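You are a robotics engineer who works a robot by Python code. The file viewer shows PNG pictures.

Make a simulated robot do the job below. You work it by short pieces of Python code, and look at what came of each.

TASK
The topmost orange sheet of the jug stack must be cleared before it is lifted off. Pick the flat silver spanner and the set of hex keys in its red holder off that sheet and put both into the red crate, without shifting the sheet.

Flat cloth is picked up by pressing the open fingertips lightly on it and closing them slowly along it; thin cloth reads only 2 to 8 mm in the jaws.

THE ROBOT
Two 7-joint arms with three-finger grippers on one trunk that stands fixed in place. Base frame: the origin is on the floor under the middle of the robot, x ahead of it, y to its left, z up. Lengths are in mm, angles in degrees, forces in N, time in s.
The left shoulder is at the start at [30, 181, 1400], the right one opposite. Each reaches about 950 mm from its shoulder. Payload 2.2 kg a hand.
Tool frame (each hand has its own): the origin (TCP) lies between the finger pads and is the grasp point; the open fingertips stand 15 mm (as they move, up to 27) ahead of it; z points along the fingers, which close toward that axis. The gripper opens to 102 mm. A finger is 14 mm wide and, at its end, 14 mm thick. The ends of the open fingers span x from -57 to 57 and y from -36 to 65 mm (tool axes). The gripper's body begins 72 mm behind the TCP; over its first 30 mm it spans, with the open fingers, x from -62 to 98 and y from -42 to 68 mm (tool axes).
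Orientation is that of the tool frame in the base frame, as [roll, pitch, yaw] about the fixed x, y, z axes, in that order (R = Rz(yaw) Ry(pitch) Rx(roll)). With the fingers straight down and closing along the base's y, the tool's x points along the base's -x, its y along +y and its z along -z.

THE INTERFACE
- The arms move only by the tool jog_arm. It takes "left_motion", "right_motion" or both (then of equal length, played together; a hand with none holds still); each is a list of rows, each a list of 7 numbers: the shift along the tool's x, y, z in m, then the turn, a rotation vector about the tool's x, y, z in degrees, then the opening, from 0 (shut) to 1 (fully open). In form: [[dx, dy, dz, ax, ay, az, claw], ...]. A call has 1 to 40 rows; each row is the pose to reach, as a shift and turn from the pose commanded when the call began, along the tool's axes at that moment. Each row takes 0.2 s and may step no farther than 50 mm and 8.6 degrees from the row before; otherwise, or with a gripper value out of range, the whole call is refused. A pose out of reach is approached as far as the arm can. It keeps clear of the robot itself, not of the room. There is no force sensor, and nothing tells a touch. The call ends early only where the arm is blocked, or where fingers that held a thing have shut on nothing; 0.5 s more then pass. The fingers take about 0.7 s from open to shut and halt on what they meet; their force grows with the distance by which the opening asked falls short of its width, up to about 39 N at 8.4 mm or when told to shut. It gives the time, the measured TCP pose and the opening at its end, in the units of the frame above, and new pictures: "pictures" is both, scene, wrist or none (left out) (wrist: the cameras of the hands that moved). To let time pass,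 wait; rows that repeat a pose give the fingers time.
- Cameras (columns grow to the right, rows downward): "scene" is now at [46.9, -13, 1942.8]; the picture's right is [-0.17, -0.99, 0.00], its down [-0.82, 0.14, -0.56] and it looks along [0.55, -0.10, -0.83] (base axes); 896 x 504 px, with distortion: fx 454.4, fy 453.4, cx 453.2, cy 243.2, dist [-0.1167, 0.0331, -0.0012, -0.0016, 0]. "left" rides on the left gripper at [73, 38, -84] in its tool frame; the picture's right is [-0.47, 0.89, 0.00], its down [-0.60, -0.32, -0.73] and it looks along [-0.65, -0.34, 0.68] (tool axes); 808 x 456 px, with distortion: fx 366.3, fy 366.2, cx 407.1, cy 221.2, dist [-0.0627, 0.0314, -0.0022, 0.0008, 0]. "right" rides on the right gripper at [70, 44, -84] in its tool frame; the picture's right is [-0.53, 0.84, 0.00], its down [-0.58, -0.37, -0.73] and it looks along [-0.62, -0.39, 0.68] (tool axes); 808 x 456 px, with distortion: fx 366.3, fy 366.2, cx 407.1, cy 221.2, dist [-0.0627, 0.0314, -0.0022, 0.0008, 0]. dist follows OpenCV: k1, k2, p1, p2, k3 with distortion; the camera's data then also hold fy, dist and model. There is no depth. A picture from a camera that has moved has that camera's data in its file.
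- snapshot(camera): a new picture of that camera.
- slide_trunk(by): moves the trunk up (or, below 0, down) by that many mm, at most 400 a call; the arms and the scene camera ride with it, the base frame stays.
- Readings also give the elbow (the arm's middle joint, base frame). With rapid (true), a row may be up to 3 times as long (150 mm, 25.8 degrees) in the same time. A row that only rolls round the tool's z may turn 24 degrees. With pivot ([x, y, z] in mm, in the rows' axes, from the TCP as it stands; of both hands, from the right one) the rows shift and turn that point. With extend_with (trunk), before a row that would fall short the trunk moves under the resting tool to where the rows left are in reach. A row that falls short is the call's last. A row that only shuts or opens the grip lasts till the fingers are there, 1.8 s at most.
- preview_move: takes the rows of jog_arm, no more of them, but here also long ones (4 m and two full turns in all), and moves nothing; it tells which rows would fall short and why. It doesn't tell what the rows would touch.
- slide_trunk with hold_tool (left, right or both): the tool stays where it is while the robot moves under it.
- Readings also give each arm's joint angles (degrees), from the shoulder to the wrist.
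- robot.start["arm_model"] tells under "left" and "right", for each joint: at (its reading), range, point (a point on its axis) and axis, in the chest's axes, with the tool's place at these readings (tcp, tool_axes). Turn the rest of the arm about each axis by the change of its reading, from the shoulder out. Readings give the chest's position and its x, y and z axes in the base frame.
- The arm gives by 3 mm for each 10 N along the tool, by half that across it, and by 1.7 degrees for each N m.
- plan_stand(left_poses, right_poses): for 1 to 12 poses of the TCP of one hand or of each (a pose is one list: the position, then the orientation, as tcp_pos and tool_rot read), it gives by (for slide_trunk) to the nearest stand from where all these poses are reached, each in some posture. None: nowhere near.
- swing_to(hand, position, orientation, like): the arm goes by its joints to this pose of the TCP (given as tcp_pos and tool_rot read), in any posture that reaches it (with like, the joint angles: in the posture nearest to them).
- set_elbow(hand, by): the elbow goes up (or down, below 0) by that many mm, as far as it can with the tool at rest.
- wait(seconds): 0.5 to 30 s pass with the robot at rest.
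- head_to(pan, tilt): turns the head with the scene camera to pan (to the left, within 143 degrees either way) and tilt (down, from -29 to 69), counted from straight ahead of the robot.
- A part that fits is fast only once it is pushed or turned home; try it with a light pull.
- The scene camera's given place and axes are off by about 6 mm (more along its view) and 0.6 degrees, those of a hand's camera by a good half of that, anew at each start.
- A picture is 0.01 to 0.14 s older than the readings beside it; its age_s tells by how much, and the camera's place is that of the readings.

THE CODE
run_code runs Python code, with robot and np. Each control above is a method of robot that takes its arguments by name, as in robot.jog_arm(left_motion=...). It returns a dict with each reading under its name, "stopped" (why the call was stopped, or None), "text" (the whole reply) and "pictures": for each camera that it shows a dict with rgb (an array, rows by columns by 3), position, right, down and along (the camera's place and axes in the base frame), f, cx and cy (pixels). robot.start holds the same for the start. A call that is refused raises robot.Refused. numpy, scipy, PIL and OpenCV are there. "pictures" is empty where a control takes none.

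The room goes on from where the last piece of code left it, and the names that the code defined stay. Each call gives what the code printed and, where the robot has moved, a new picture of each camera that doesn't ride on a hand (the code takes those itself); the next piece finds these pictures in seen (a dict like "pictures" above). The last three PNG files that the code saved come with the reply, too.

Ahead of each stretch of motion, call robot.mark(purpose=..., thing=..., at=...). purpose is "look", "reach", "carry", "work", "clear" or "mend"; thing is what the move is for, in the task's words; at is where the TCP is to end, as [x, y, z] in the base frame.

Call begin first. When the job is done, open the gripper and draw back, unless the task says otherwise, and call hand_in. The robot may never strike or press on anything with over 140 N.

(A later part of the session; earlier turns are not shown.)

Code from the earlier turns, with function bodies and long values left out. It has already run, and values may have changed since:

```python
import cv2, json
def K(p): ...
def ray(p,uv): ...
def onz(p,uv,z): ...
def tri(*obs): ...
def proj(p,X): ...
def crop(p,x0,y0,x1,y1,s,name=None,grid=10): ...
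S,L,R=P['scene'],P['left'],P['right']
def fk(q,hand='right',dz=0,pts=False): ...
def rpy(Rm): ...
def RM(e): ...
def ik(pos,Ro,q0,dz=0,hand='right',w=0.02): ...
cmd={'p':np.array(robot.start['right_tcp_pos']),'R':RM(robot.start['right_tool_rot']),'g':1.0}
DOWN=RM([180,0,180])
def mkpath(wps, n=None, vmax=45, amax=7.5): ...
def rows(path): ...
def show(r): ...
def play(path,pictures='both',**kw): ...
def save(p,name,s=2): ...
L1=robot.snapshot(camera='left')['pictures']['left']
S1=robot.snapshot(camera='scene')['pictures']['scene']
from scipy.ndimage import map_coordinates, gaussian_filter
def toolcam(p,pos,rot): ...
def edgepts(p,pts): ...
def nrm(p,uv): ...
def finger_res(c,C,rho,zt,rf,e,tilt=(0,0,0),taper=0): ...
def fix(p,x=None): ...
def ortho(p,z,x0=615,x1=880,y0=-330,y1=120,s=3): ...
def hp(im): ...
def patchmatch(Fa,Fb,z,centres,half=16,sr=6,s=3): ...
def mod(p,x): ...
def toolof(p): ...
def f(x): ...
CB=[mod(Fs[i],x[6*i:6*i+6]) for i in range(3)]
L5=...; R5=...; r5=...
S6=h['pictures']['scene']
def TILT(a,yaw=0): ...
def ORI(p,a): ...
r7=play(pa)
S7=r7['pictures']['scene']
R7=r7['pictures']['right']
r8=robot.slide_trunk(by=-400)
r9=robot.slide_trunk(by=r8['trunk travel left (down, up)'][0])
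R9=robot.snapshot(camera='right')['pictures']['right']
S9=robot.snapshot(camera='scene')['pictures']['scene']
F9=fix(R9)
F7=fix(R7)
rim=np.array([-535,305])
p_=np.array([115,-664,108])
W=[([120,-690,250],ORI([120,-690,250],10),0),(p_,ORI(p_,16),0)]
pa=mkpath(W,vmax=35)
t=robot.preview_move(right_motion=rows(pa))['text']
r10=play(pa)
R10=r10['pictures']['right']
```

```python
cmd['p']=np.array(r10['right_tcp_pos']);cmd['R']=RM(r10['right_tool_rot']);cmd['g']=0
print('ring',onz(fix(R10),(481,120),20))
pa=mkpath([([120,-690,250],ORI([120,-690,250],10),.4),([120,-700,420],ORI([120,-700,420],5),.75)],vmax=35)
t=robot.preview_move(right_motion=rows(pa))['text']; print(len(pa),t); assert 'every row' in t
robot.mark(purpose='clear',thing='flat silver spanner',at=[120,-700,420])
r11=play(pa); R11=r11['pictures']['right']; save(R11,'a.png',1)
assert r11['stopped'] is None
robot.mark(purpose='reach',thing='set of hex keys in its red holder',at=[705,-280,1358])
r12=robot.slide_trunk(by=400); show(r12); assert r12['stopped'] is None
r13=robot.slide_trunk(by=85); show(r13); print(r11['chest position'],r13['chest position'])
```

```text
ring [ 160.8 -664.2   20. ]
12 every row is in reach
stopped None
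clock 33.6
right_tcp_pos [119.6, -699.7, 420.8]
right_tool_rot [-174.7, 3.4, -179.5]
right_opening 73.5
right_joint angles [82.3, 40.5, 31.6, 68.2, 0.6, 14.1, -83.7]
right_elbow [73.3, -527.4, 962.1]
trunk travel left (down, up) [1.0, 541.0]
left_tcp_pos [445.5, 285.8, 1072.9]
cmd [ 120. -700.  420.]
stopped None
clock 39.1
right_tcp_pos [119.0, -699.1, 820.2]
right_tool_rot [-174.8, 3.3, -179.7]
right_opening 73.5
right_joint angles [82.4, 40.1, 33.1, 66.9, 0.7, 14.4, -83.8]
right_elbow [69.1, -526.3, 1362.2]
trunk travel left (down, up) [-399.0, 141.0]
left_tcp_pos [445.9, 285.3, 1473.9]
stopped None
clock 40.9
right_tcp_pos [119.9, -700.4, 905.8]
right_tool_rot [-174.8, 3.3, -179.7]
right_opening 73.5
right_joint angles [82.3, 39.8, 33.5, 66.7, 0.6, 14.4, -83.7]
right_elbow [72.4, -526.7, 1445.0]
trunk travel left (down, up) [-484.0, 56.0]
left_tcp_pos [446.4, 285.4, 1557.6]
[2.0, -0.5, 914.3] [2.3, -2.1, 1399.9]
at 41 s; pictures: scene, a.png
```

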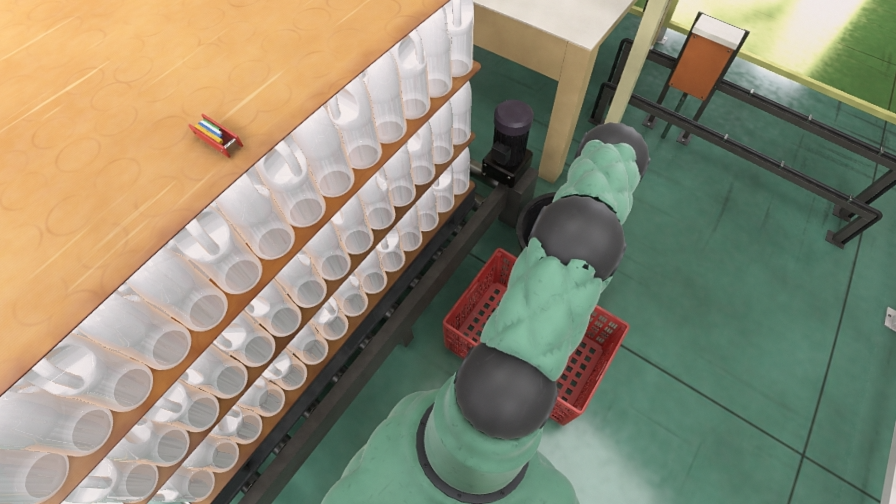

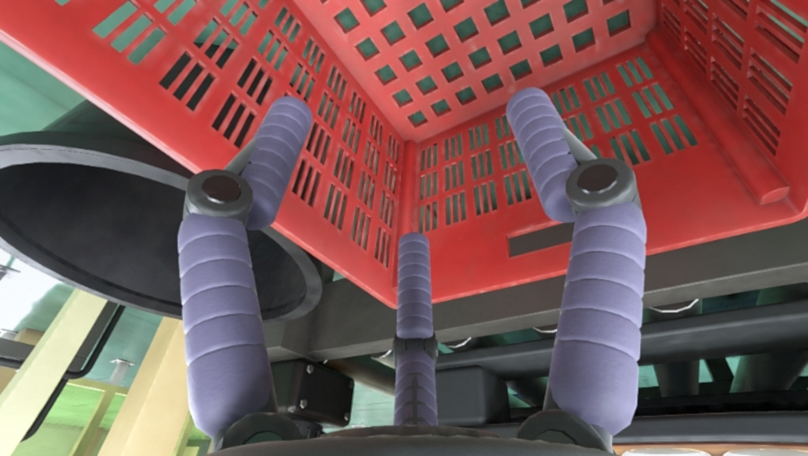

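```python
cmd['p']=cmd['p']+[0,0,485]; cmd['dz']=0
pa=mkpath([([180,-660,1090],ORI([150,-660,1090],2),.78),([350,-520,1340],DOWN,.82),([520,-365,1428],DOWN,.82),([692,-281,1404],DOWN,.82)])
t=robot.preview_move(right_motion=rows(pa))['text']; print(len(pa),t); print(np.array([p for p,_,_ in pa])[12:]); assert 'every row' in t
robot.mark(purpose='reach',thing='set of hex keys in its red holder',at=[705,-280,1358])
r14=play(pa); R14=r14['pictures']['right']; save(R14,'a.png'); F14=fix(R14)
print(proj(F14,[[650,-256,1351],[754,-257,1351],[754,-288,1351],[650,-287.5,1351]]))
```

```text
25 every row is in reach
[[ 335.8 -532.3 1327.7]
 [ 362.  -509.3 1349.7]
 [ 389.6 -482.4 1371.5]
 [ 418.9 -452.8 1392.2]
 [ 449.7 -422.5 1409.9]
 [ 481.9 -393.6 1422.5]
 [ 515.6 -367.9 1427.9]
 [ 551.  -345.9 1427.6]
 [ 588.9 -325.3 1425.4]
 [ 628.8 -306.3 1420.1]
 [ 663.5 -291.7 1412.6]
 [ 684.8 -283.6 1406.4]
 [ 692.  -281.  1404. ]]
stopped None
clock 46.5
right_tcp_pos [694.3, -278.0, 1405.0]
right_tool_rot [-179.9, 0.1, 179.8]
right_opening 80.4
right_joint angles [0.8, 49.0, 3.8, 35.1, -20.2, 91.3, -1.3]
right_elbow [344.1, -255.0, 1591.5]
trunk travel left (down, up) [-484.0, 56.0]
left_tcp_pos [445.9, 286.5, 1560.3]
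cmd [ 692. -281. 1404.]
[[394.  -13.8]
 [506.9 186.6]
 [452.1 209.6]
 [322.2  38.7]]
at 47 s; pictures: scene, a.png
```

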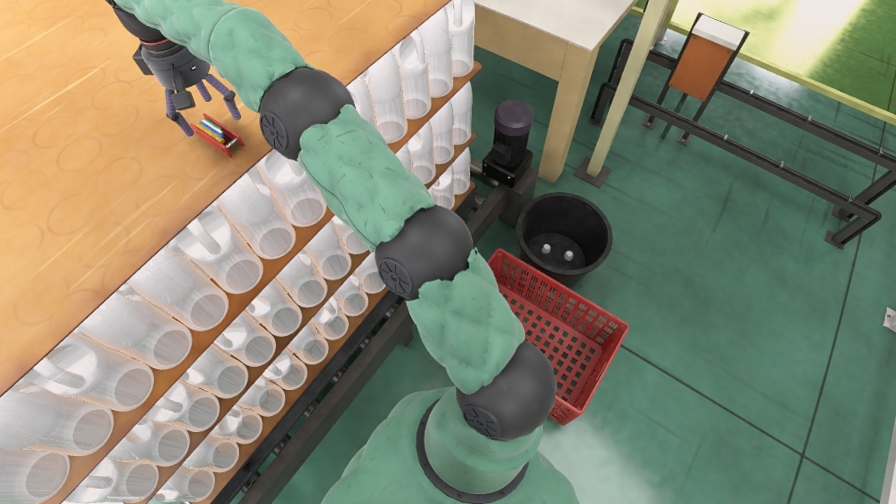

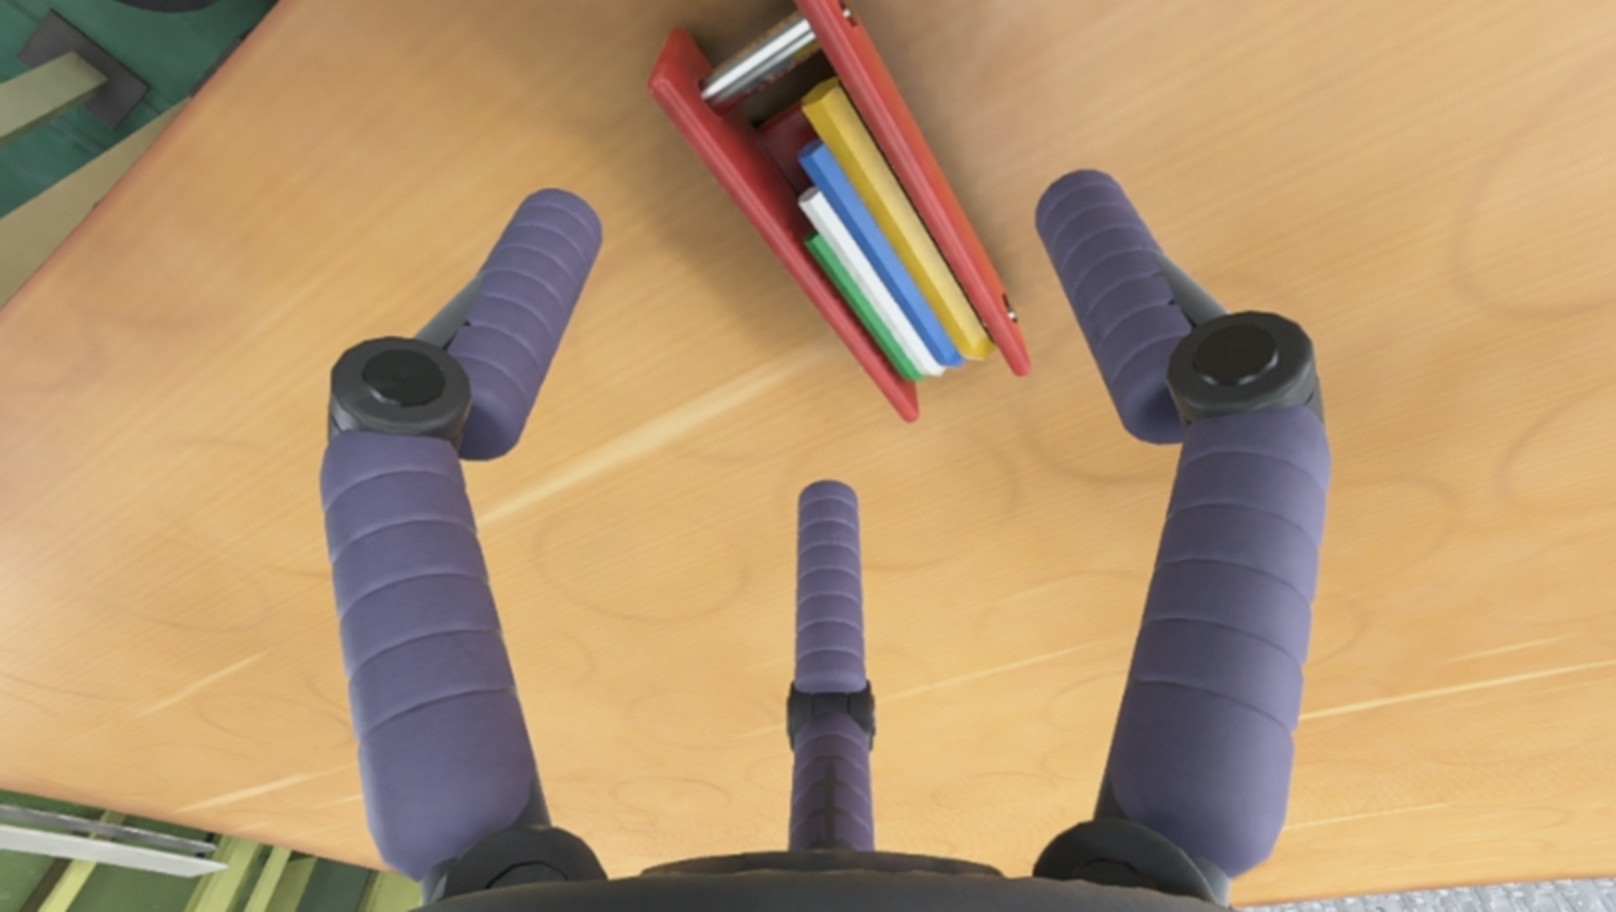

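```python
F5=fix(R5)
print(tri((F14,(511,186)),(CB[1],(193,332)),(F5,(251.5,290.5))),tri((F14,(455.5,208.5)),(CB[1],(167.5,342)),(F5,(226,300.5))),tri((F14,(328,42)),(F5,(96,230))))
Q=np.array([onz(F14,u,1352) for u in [(511,186),(455.5,208.5),(328,42),(405,0)]]); print(Q)
print(toolof(F14)[0], r14['right_tcp_pos'])
```

```text
(array([ 753.6, -254.9, 1351.7]), [0.4, 0.8, 0.4]) (array([ 753.2, -285.7, 1351.8]), [0.3, 0.5, 0.2]) (array([ 651.3, -285.8, 1352.6]), [0.4, 0.4])
[[ 753.8 -254.9 1352. ]
 [ 753.3 -285.7 1352. ]
 [ 651.8 -286.1 1352. ]
 [ 655.2 -255.  1352. ]]
[ 694.3 -277.2 1405.6] [694.3, -278.0, 1405.0]
at 47 s; pictures: none, as the robot has not moved
```

```python
p_=np.array([701.7,-282.3,1358.2])
pa=mkpath([([700,-282.3,1382],DOWN,.82),(p_,DOWN,.78)],vmax=18)+[(p_,DOWN,.68),(p_,DOWN,.57),(p_,DOWN,0.0)]
t=robot.preview_move(right_motion=rows(pa))['text']; print(len(pa),t); assert 'every row' in t
robot.mark(purpose='reach',thing='set of hex keys in its red holder',at=[704,-279,1359])
r15=play(pa); R15=r15['pictures']['right']; save(R15,'a.png')
```

```text
8 every row is in reach
stopped None
clock 51.0
right_tcp_pos [702.3, -280.6, 1359.1]
right_tool_rot [-179.9, -0.2, 179.8]
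right_opening 49.2
right_joint angles [2.4, 50.2, 6.1, 36.5, -20.1, 86.5, -1.1]
right_elbow [352.0, -259.0, 1576.9]
trunk travel left (down, up) [-484.0, 56.0]
left_tcp_pos [446.0, 286.7, 1560.3]
cmd [ 701.7 -282.3 1358.2]
at 51 s; pictures: scene, a.png
```

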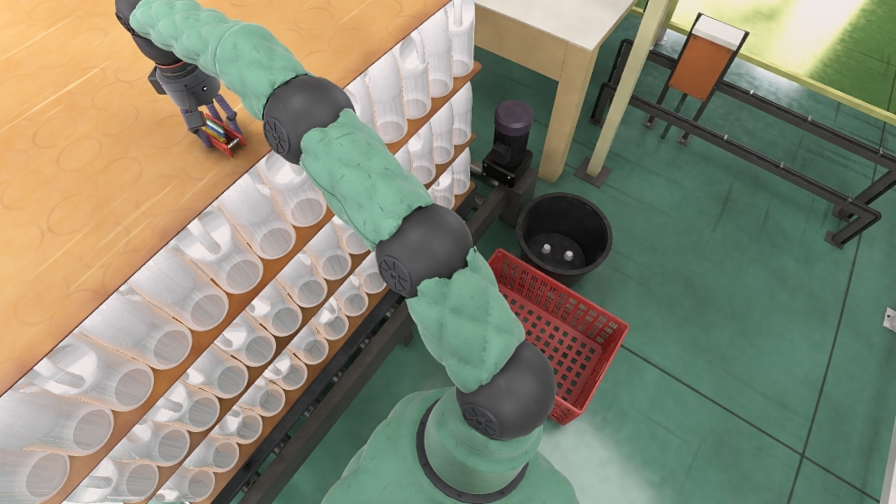

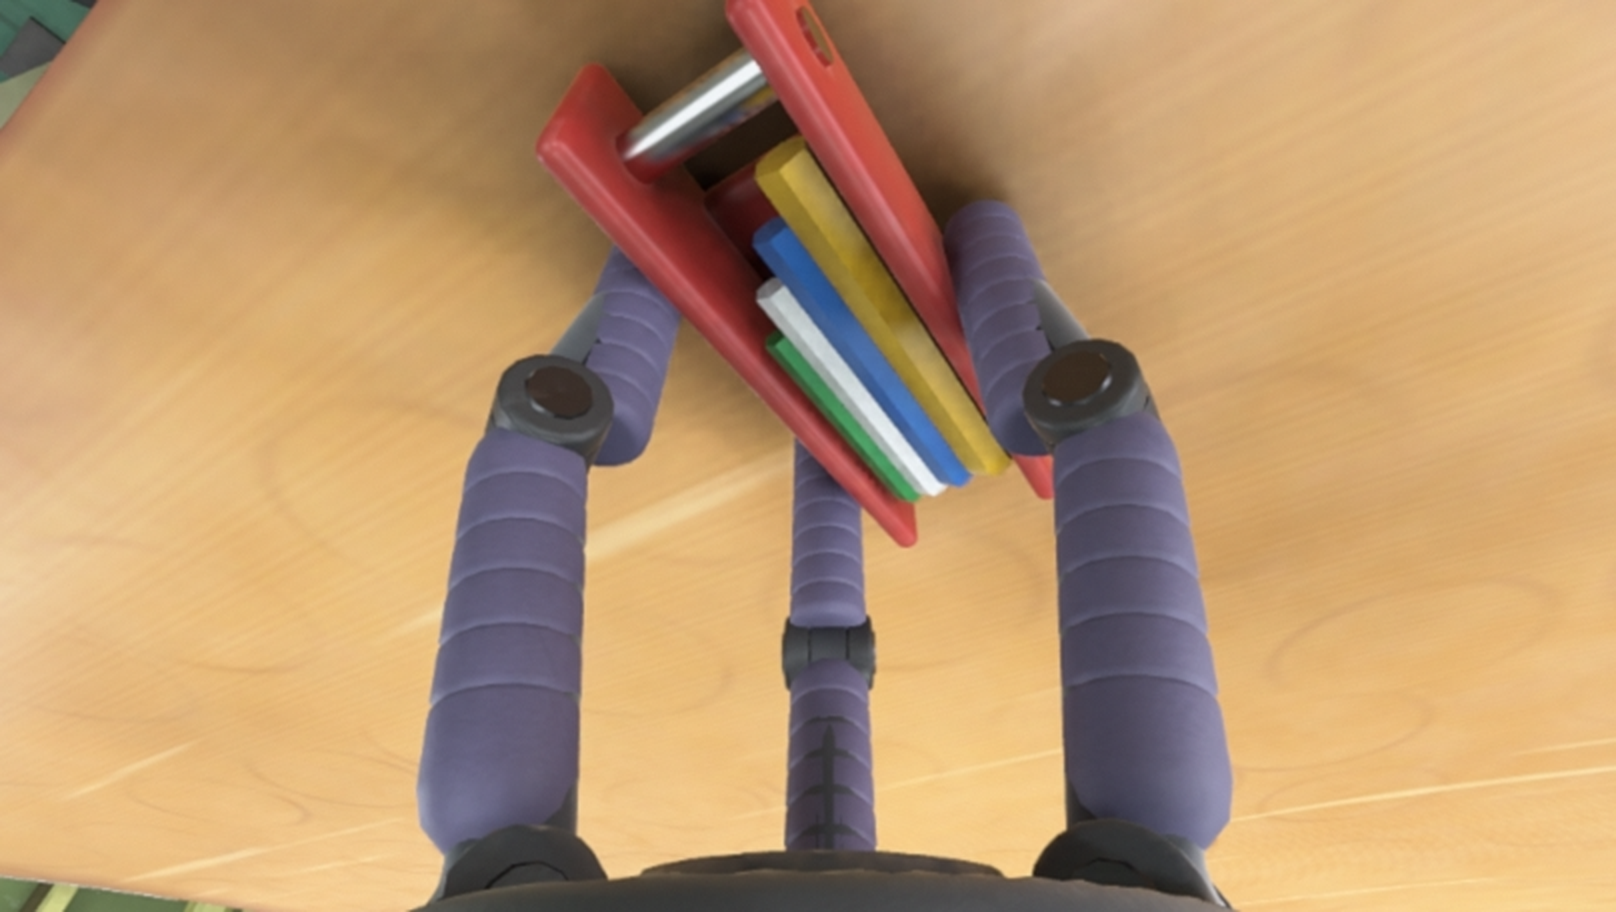

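```python
F10=fix(R10); a,b=onz(F10,(481,120),20),onz(F10,(412,5),18); print('spanner in crate',a,a+(b-a)/np.linalg.norm(b-a)*160)
e=np.array([-70,-700,890])
W=[([700,-282.3,1385],DOWN,0),([665,-297,1412],DOWN,0),([500,-385,1412],DOWN,0),([340,-520,1310],DOWN,0),([90,-670,1080],ORI([60,-670,1080],2),0),(e,ORI(e,5),0)]
pa=mkpath(W,vmax=42); t=robot.preview_move(right_motion=rows(pa))['text']; print(len(pa),t); print(np.array([p for p,_,_ in pa])[:9]); assert 'every row' in t
robot.mark(purpose='carry',thing='set of hex keys in its red holder',at=[-70,-664,112])
r16=play(pa); save(r16['pictures']['right'],'a.png',1); S16=r16['pictures']['scene']; save(S16,'c.png',1)
assert r16['stopped'] is None and r16['right_opening']>44
r17=robot.slide_trunk(by=-400); show(r17); assert r17['stopped'] is None
r18=robot.slide_trunk(by=r17['trunk travel left (down, up)'][0]); show(r18)
R18=robot.snapshot(camera='right')['pictures']['right']; save(R18,'b.png',1)
```

```text
spanner in crate [ 160.8 -664.2   20. ] [   1.  -670.1   15.3]
30 every row is in reach
[[ 701.6 -282.3 1366. ]
 [ 699.9 -282.3 1385.5]
 [ 675.4 -292.4 1409.5]
 [ 640.1 -308.5 1412. ]
 [ 602.9 -326.7 1412. ]
 [ 564.5 -346.7 1412. ]
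 [ 527.5 -367.7 1412. ]
 [ 493.9 -389.1 1411.8]
 [ 463.4 -412.4 1404.4]]
stopped None
clock 58.2
right_tcp_pos [-70.1, -697.6, 890.2]
right_tool_rot [-175.0, -3.6, 179.7]
right_opening 49.2
right_joint angles [98.8, 42.8, 32.7, 64.8, 0.6, 14.2, -98.6]
right_elbow [-19.0, -525.9, 1433.6]
trunk travel left (down, up) [-484.0, 56.0]
left_tcp_pos [446.2, 285.2, 1559.1]
cmd [ -70. -700.  890.]
stopped None
clock 63.5
right_tcp_pos [-71.8, -698.0, 491.3]
right_tool_rot [-175.0, -3.6, 179.7]
right_opening 49.2
right_joint angles [98.8, 42.4, 33.3, 64.5, 0.7, 14.4, -98.8]
right_elbow [-18.3, -525.5, 1031.1]
trunk travel left (down, up) [-84.0, 456.0]
left_tcp_pos [445.1, 285.5, 1160.1]
stopped None
clock 65.3
right_tcp_pos [-69.6, -697.7, 405.6]
right_tool_rot [-175.0, -3.6, 179.7]
right_opening 49.2
right_joint angles [98.8, 42.5, 33.2, 64.3, 0.7, 14.5, -98.6]
right_elbow [-16.4, -524.7, 946.3]
trunk travel left (down, up) [0.0, 540.0]
left_tcp_pos [445.1, 285.7, 1075.0]
at 65 s; pictures: scene, a.png, c.png, b.png
```

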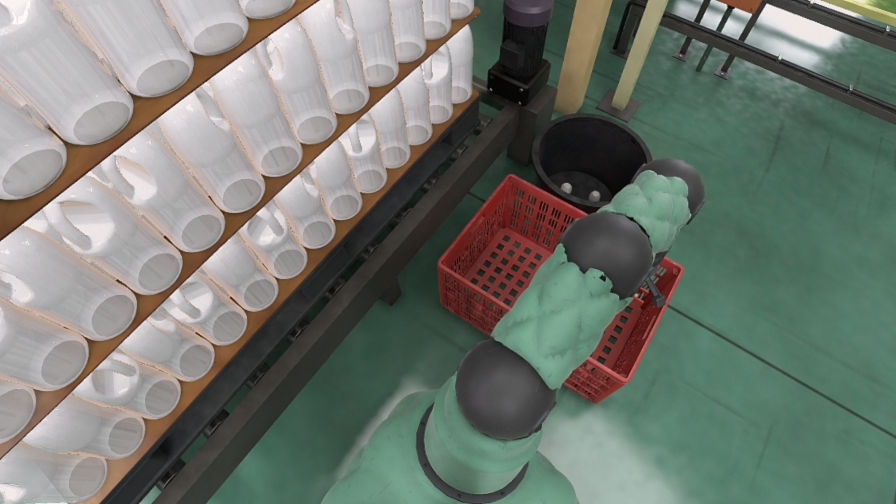

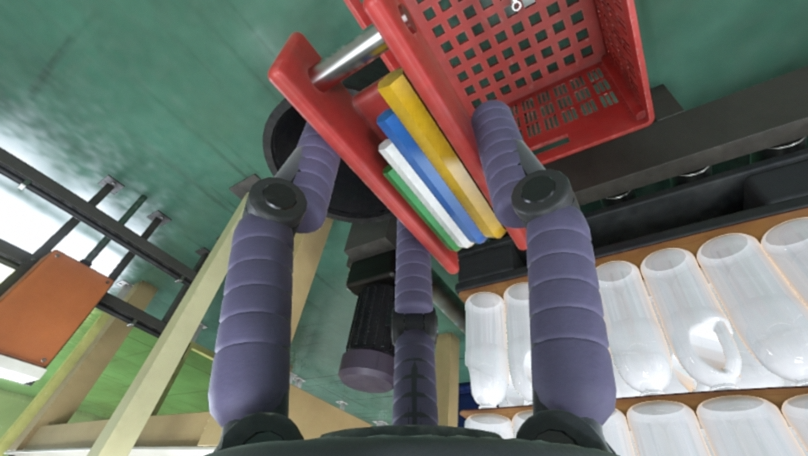

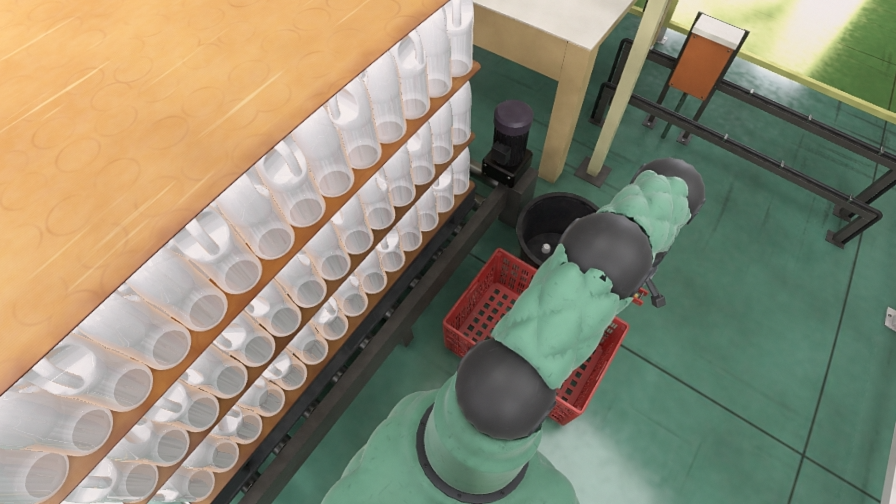

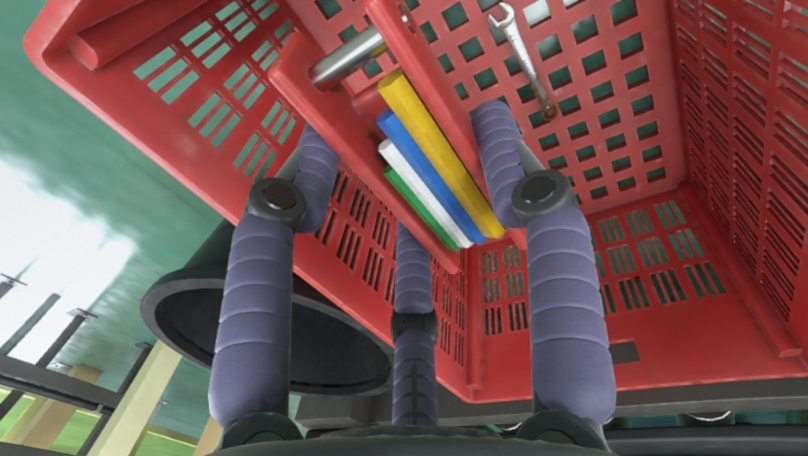

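```python
cmd['p']=cmd['p']+[0,0,-484]; cmd['dz']=-484
F18=fix(R18); rear=[onz(F18,u,306) for u in [(25,45),(58,0),(72,0)]]; print('rear rim',rear,'spanner',onz(F18,(498,6),15),onz(F18,(551,119),15))
assert max(r_[0] for r_ in rear)<-185
p_=np.array([-68,-664,113]); pm=np.array([-68,-672,160])
pa=mkpath([([-66,-690,260],ORI([-66,-690,260],10),0),(p_,ORI(p_,16),0)],n=200)
# resample with a long, gentle slow-down
Ls=np.r_[0,np.cumsum(np.linalg.norm(np.diff(np.array([cmd['p']]+[p for p,_,_ in pa]),axis=0),axis=1))][1:]
v=np.array([8,20,32,36,36,34,30,25,20,16,13,10,7,5,3,1.5]); u=np.cumsum(v)/v.sum()*Ls[-1]
pa=[pa[int(np.argmin(abs(Ls-s_)))] for s_ in u]
t=robot.preview_move(right_motion=rows(pa))['text']; print(len(pa),t); assert 'every row' in t
robot.mark(purpose='carry',thing='set of hex keys in its red holder',at=p_.tolist())
r19=play(pa); R19=r19['pictures']['right']; save(R19,'a.png')
```

```text
rear rim [array([-196.3, -891.3,  306. ]), array([-195.7, -846. ,  306. ]), array([-191.8, -839.2,  306. ])] spanner [   3.5 -673.9   15. ] [ 175.  -665.8   15. ]
16 every row is in reach
stopped None
clock 69.3
right_tcp_pos [-69.3, -662.5, 113.0]
right_tool_rot [-164.0, -4.5, 178.6]
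right_opening 49.2
right_joint angles [97.6, 113.2, 3.7, 16.9, -0.7, 9.9, -95.3]
right_elbow [-10.5, -415.9, 625.7]
trunk travel left (down, up) [0.0, 540.0]
left_tcp_pos [445.1, 285.8, 1074.5]
cmd [ -68. -664.  113.]
at 69 s; pictures: scene, a.png
```

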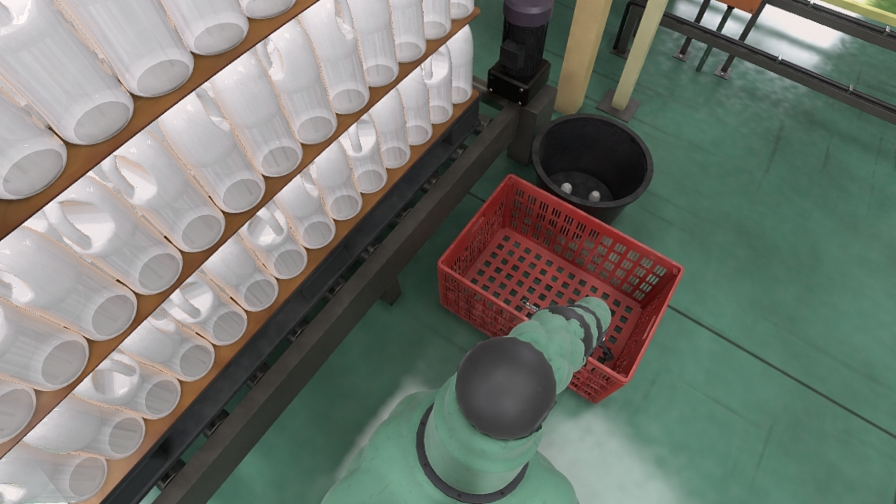

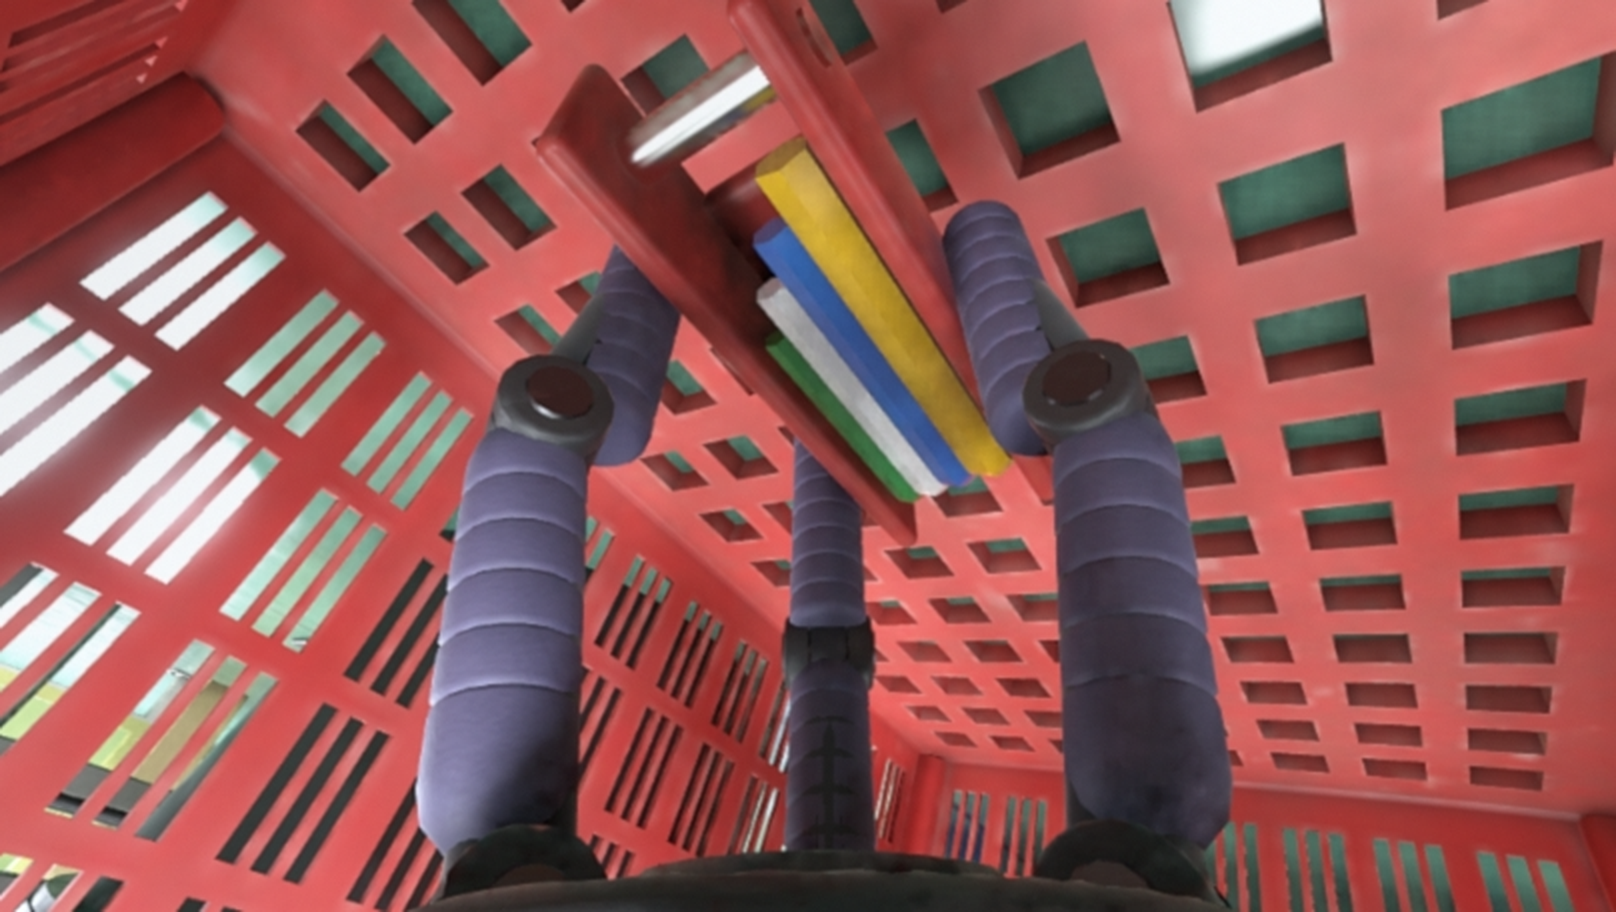

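```python
robot.mark(purpose='clear',thing='set of hex keys in its red holder',at=[-70,-690,500])
r20=play([(cmd['p'],cmd['R'],.85)],pictures='wrist'); save(r20['pictures']['right'],'a.png')
pa=mkpath([([-66,-690,260],ORI([-66,-690,260],10),.85),([-70,-690,500],ORI([-70,-690,500],2),1.0)],vmax=35)
t=robot.preview_move(right_motion=rows(pa))['text']; print(len(pa),t); assert 'every row' in t
r21=play(pa); save(r21['pictures']['right'],'b.png'); L21=robot.snapshot(camera='left')['pictures']['left']; save(L21,'c.png',1)
```

```text
stopped None
clock 70.7
right_tcp_pos [-67.3, -663.1, 111.4]
right_tool_rot [-164.1, -4.6, 178.6]
right_opening 85.2
right_joint angles [97.6, 114.6, 2.1, 16.4, -1.2, 10.7, -94.9]
right_elbow [-14.2, -411.8, 621.7]
trunk travel left (down, up) [0.0, 540.0]
left_tcp_pos [444.7, 286.7, 1074.7]
cmd [ -68. -664.  113.]
14 every row is in reach
stopped None
clock 74.0
right_tcp_pos [-70.5, -687.6, 499.8]
right_tool_rot [-177.7, -3.4, 179.9]
right_opening 99.0
right_joint angles [99.3, 26.9, 36.6, 72.4, 0.6, 21.5, -99.2]
right_elbow [-14.7, -505.3, 1028.5]
trunk travel left (down, up) [0.0, 540.0]
left_tcp_pos [444.7, 286.7, 1074.7]
cmd [ -70. -690.  500.]
at 74 s; pictures: scene, a.png, b.png, c.png
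```

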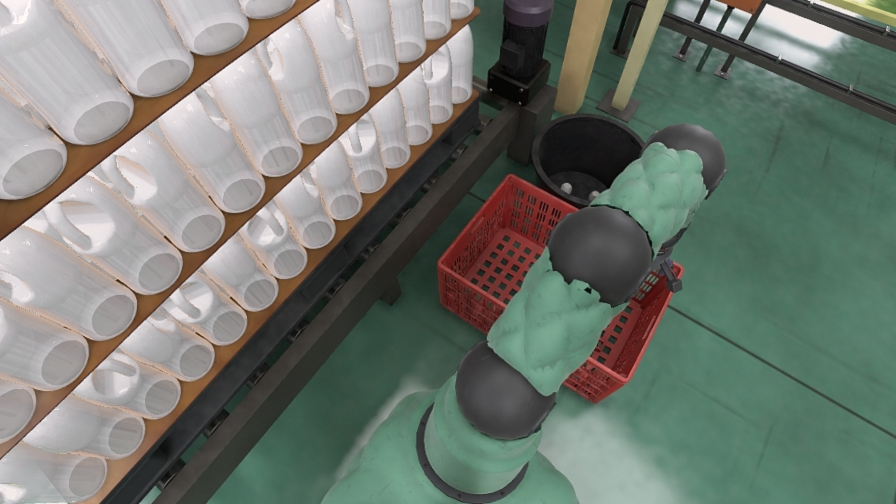

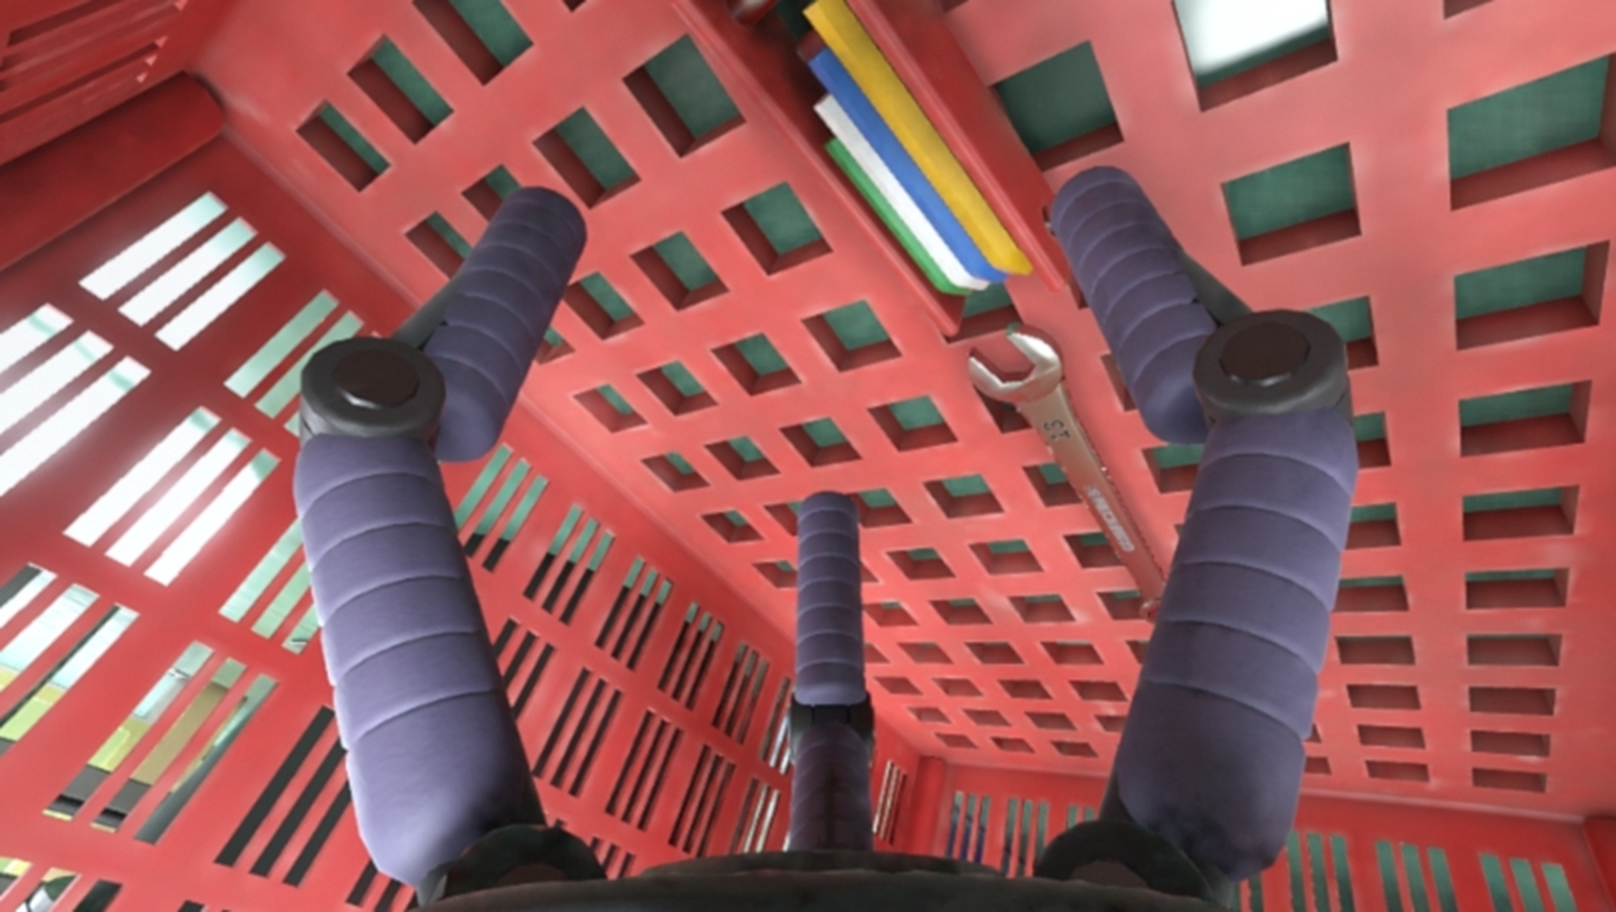

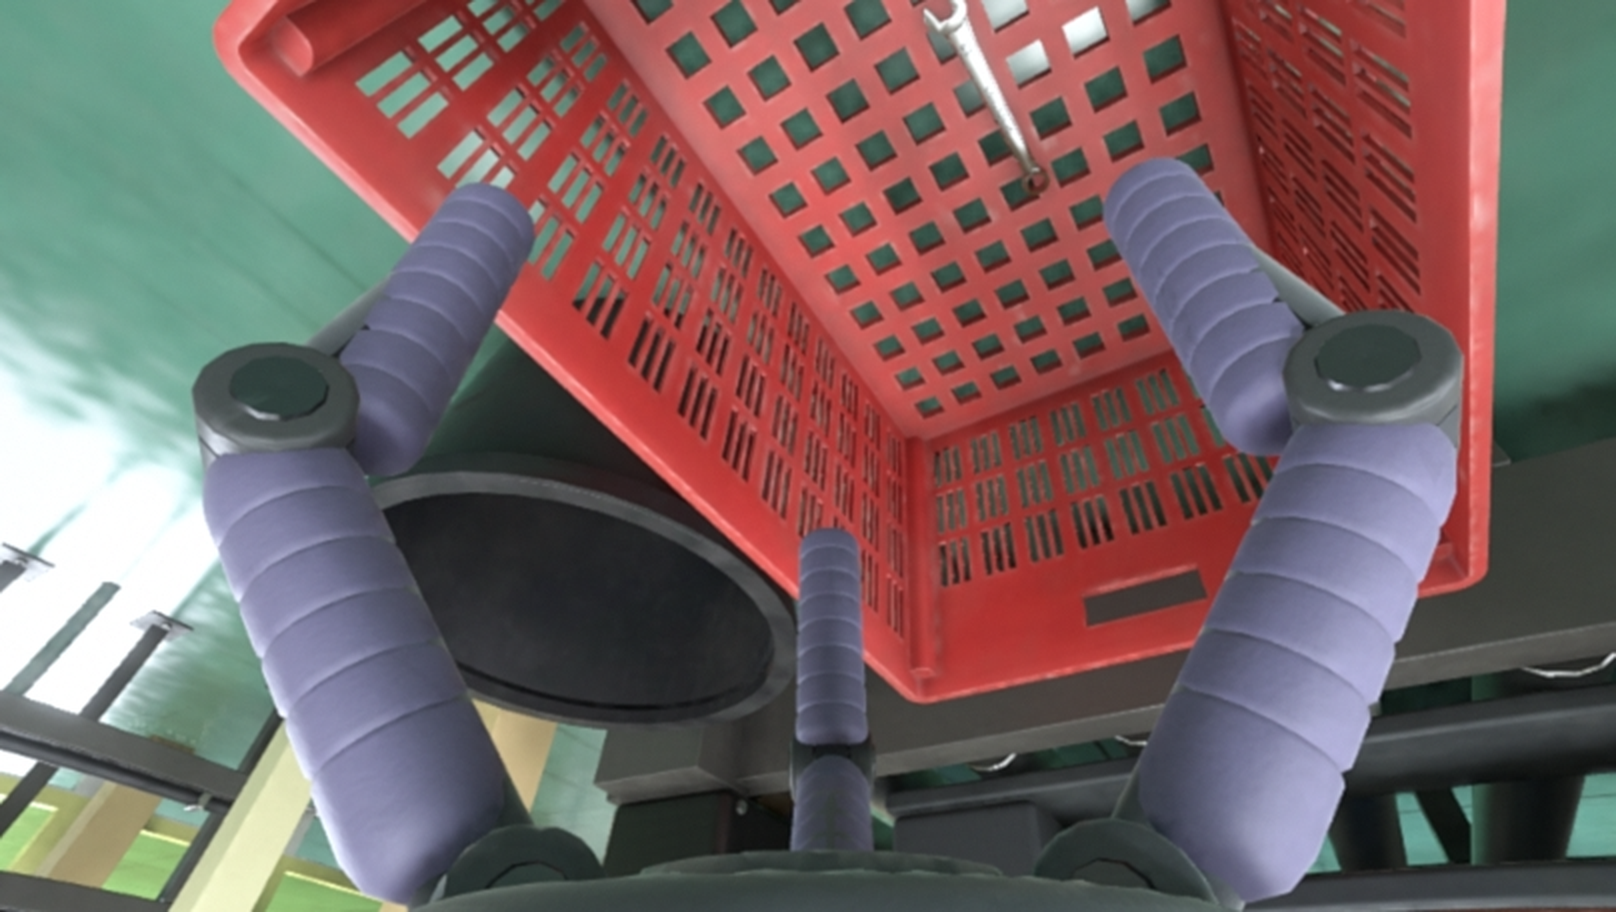

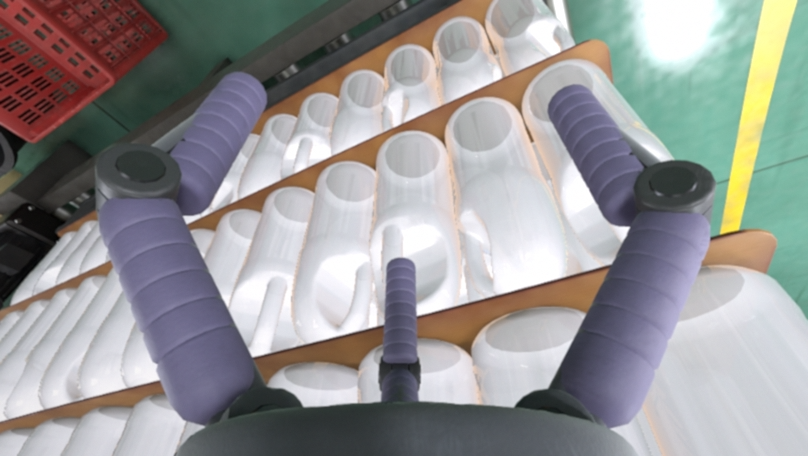

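```python
def sh(a,b,box):
    x0,y0,x1,y1=box; g=lambda p:np.ascontiguousarray(p['rgb'][y0:y1,x0:x1].astype('f4').mean(2))
    Wm=np.eye(2,3,dtype='f4'); A,B=[gaussian_filter(g(p),1)-gaussian_filter(g(p),5) for p in (a,b)]
    c,Wm=cv2.findTransformECC(A,B,Wm,cv2.MOTION_TRANSLATION); return round(c,2),Wm[:,2].astype(float).round(2).tolist()
S5=r5['pictures']['scene']
print('after spanner: sheet corner',sh(S,S5,(825,95,880,135)),'fixed table',sh(S,S5,(830,150,890,260)))
print('after hex: sheet',sh(S7,S16,(10,10,170,260)),'jugs',sh(S7,S16,(200,230,330,330)))
print('crate',sh(S9,r21['pictures']['scene'],(432,170,520,290)))
```

```text
after spanner: sheet corner (0.7, [1.12, 0.69]) fixed table (1.0, [0.24, 0.16])
after hex: sheet (0.99, [-0.01, 0.25]) jugs (1.0, [-0.04, 0.09])
crate (0.89, [0.07, 0.2])
at 74 s; pictures: none, as the robot has not moved
```

```python
print(sh(S1,S5,(825,95,880,135)),sh(S1,S5,(830,150,890,260)),sh(S1,S5,(180,10,330,200)),sh(L1,L5,(600,70,660,130)))
```

```text
(1.0, [0.33, 0.15]) (1.0, [0.04, 0.03]) (1.0, [-0.08, 0.07]) (1.0, [-0.14, 0.0])
at 74 s; pictures: none, as the robot has not moved
```

Request:
hand_in()

```text
Handed in.
```

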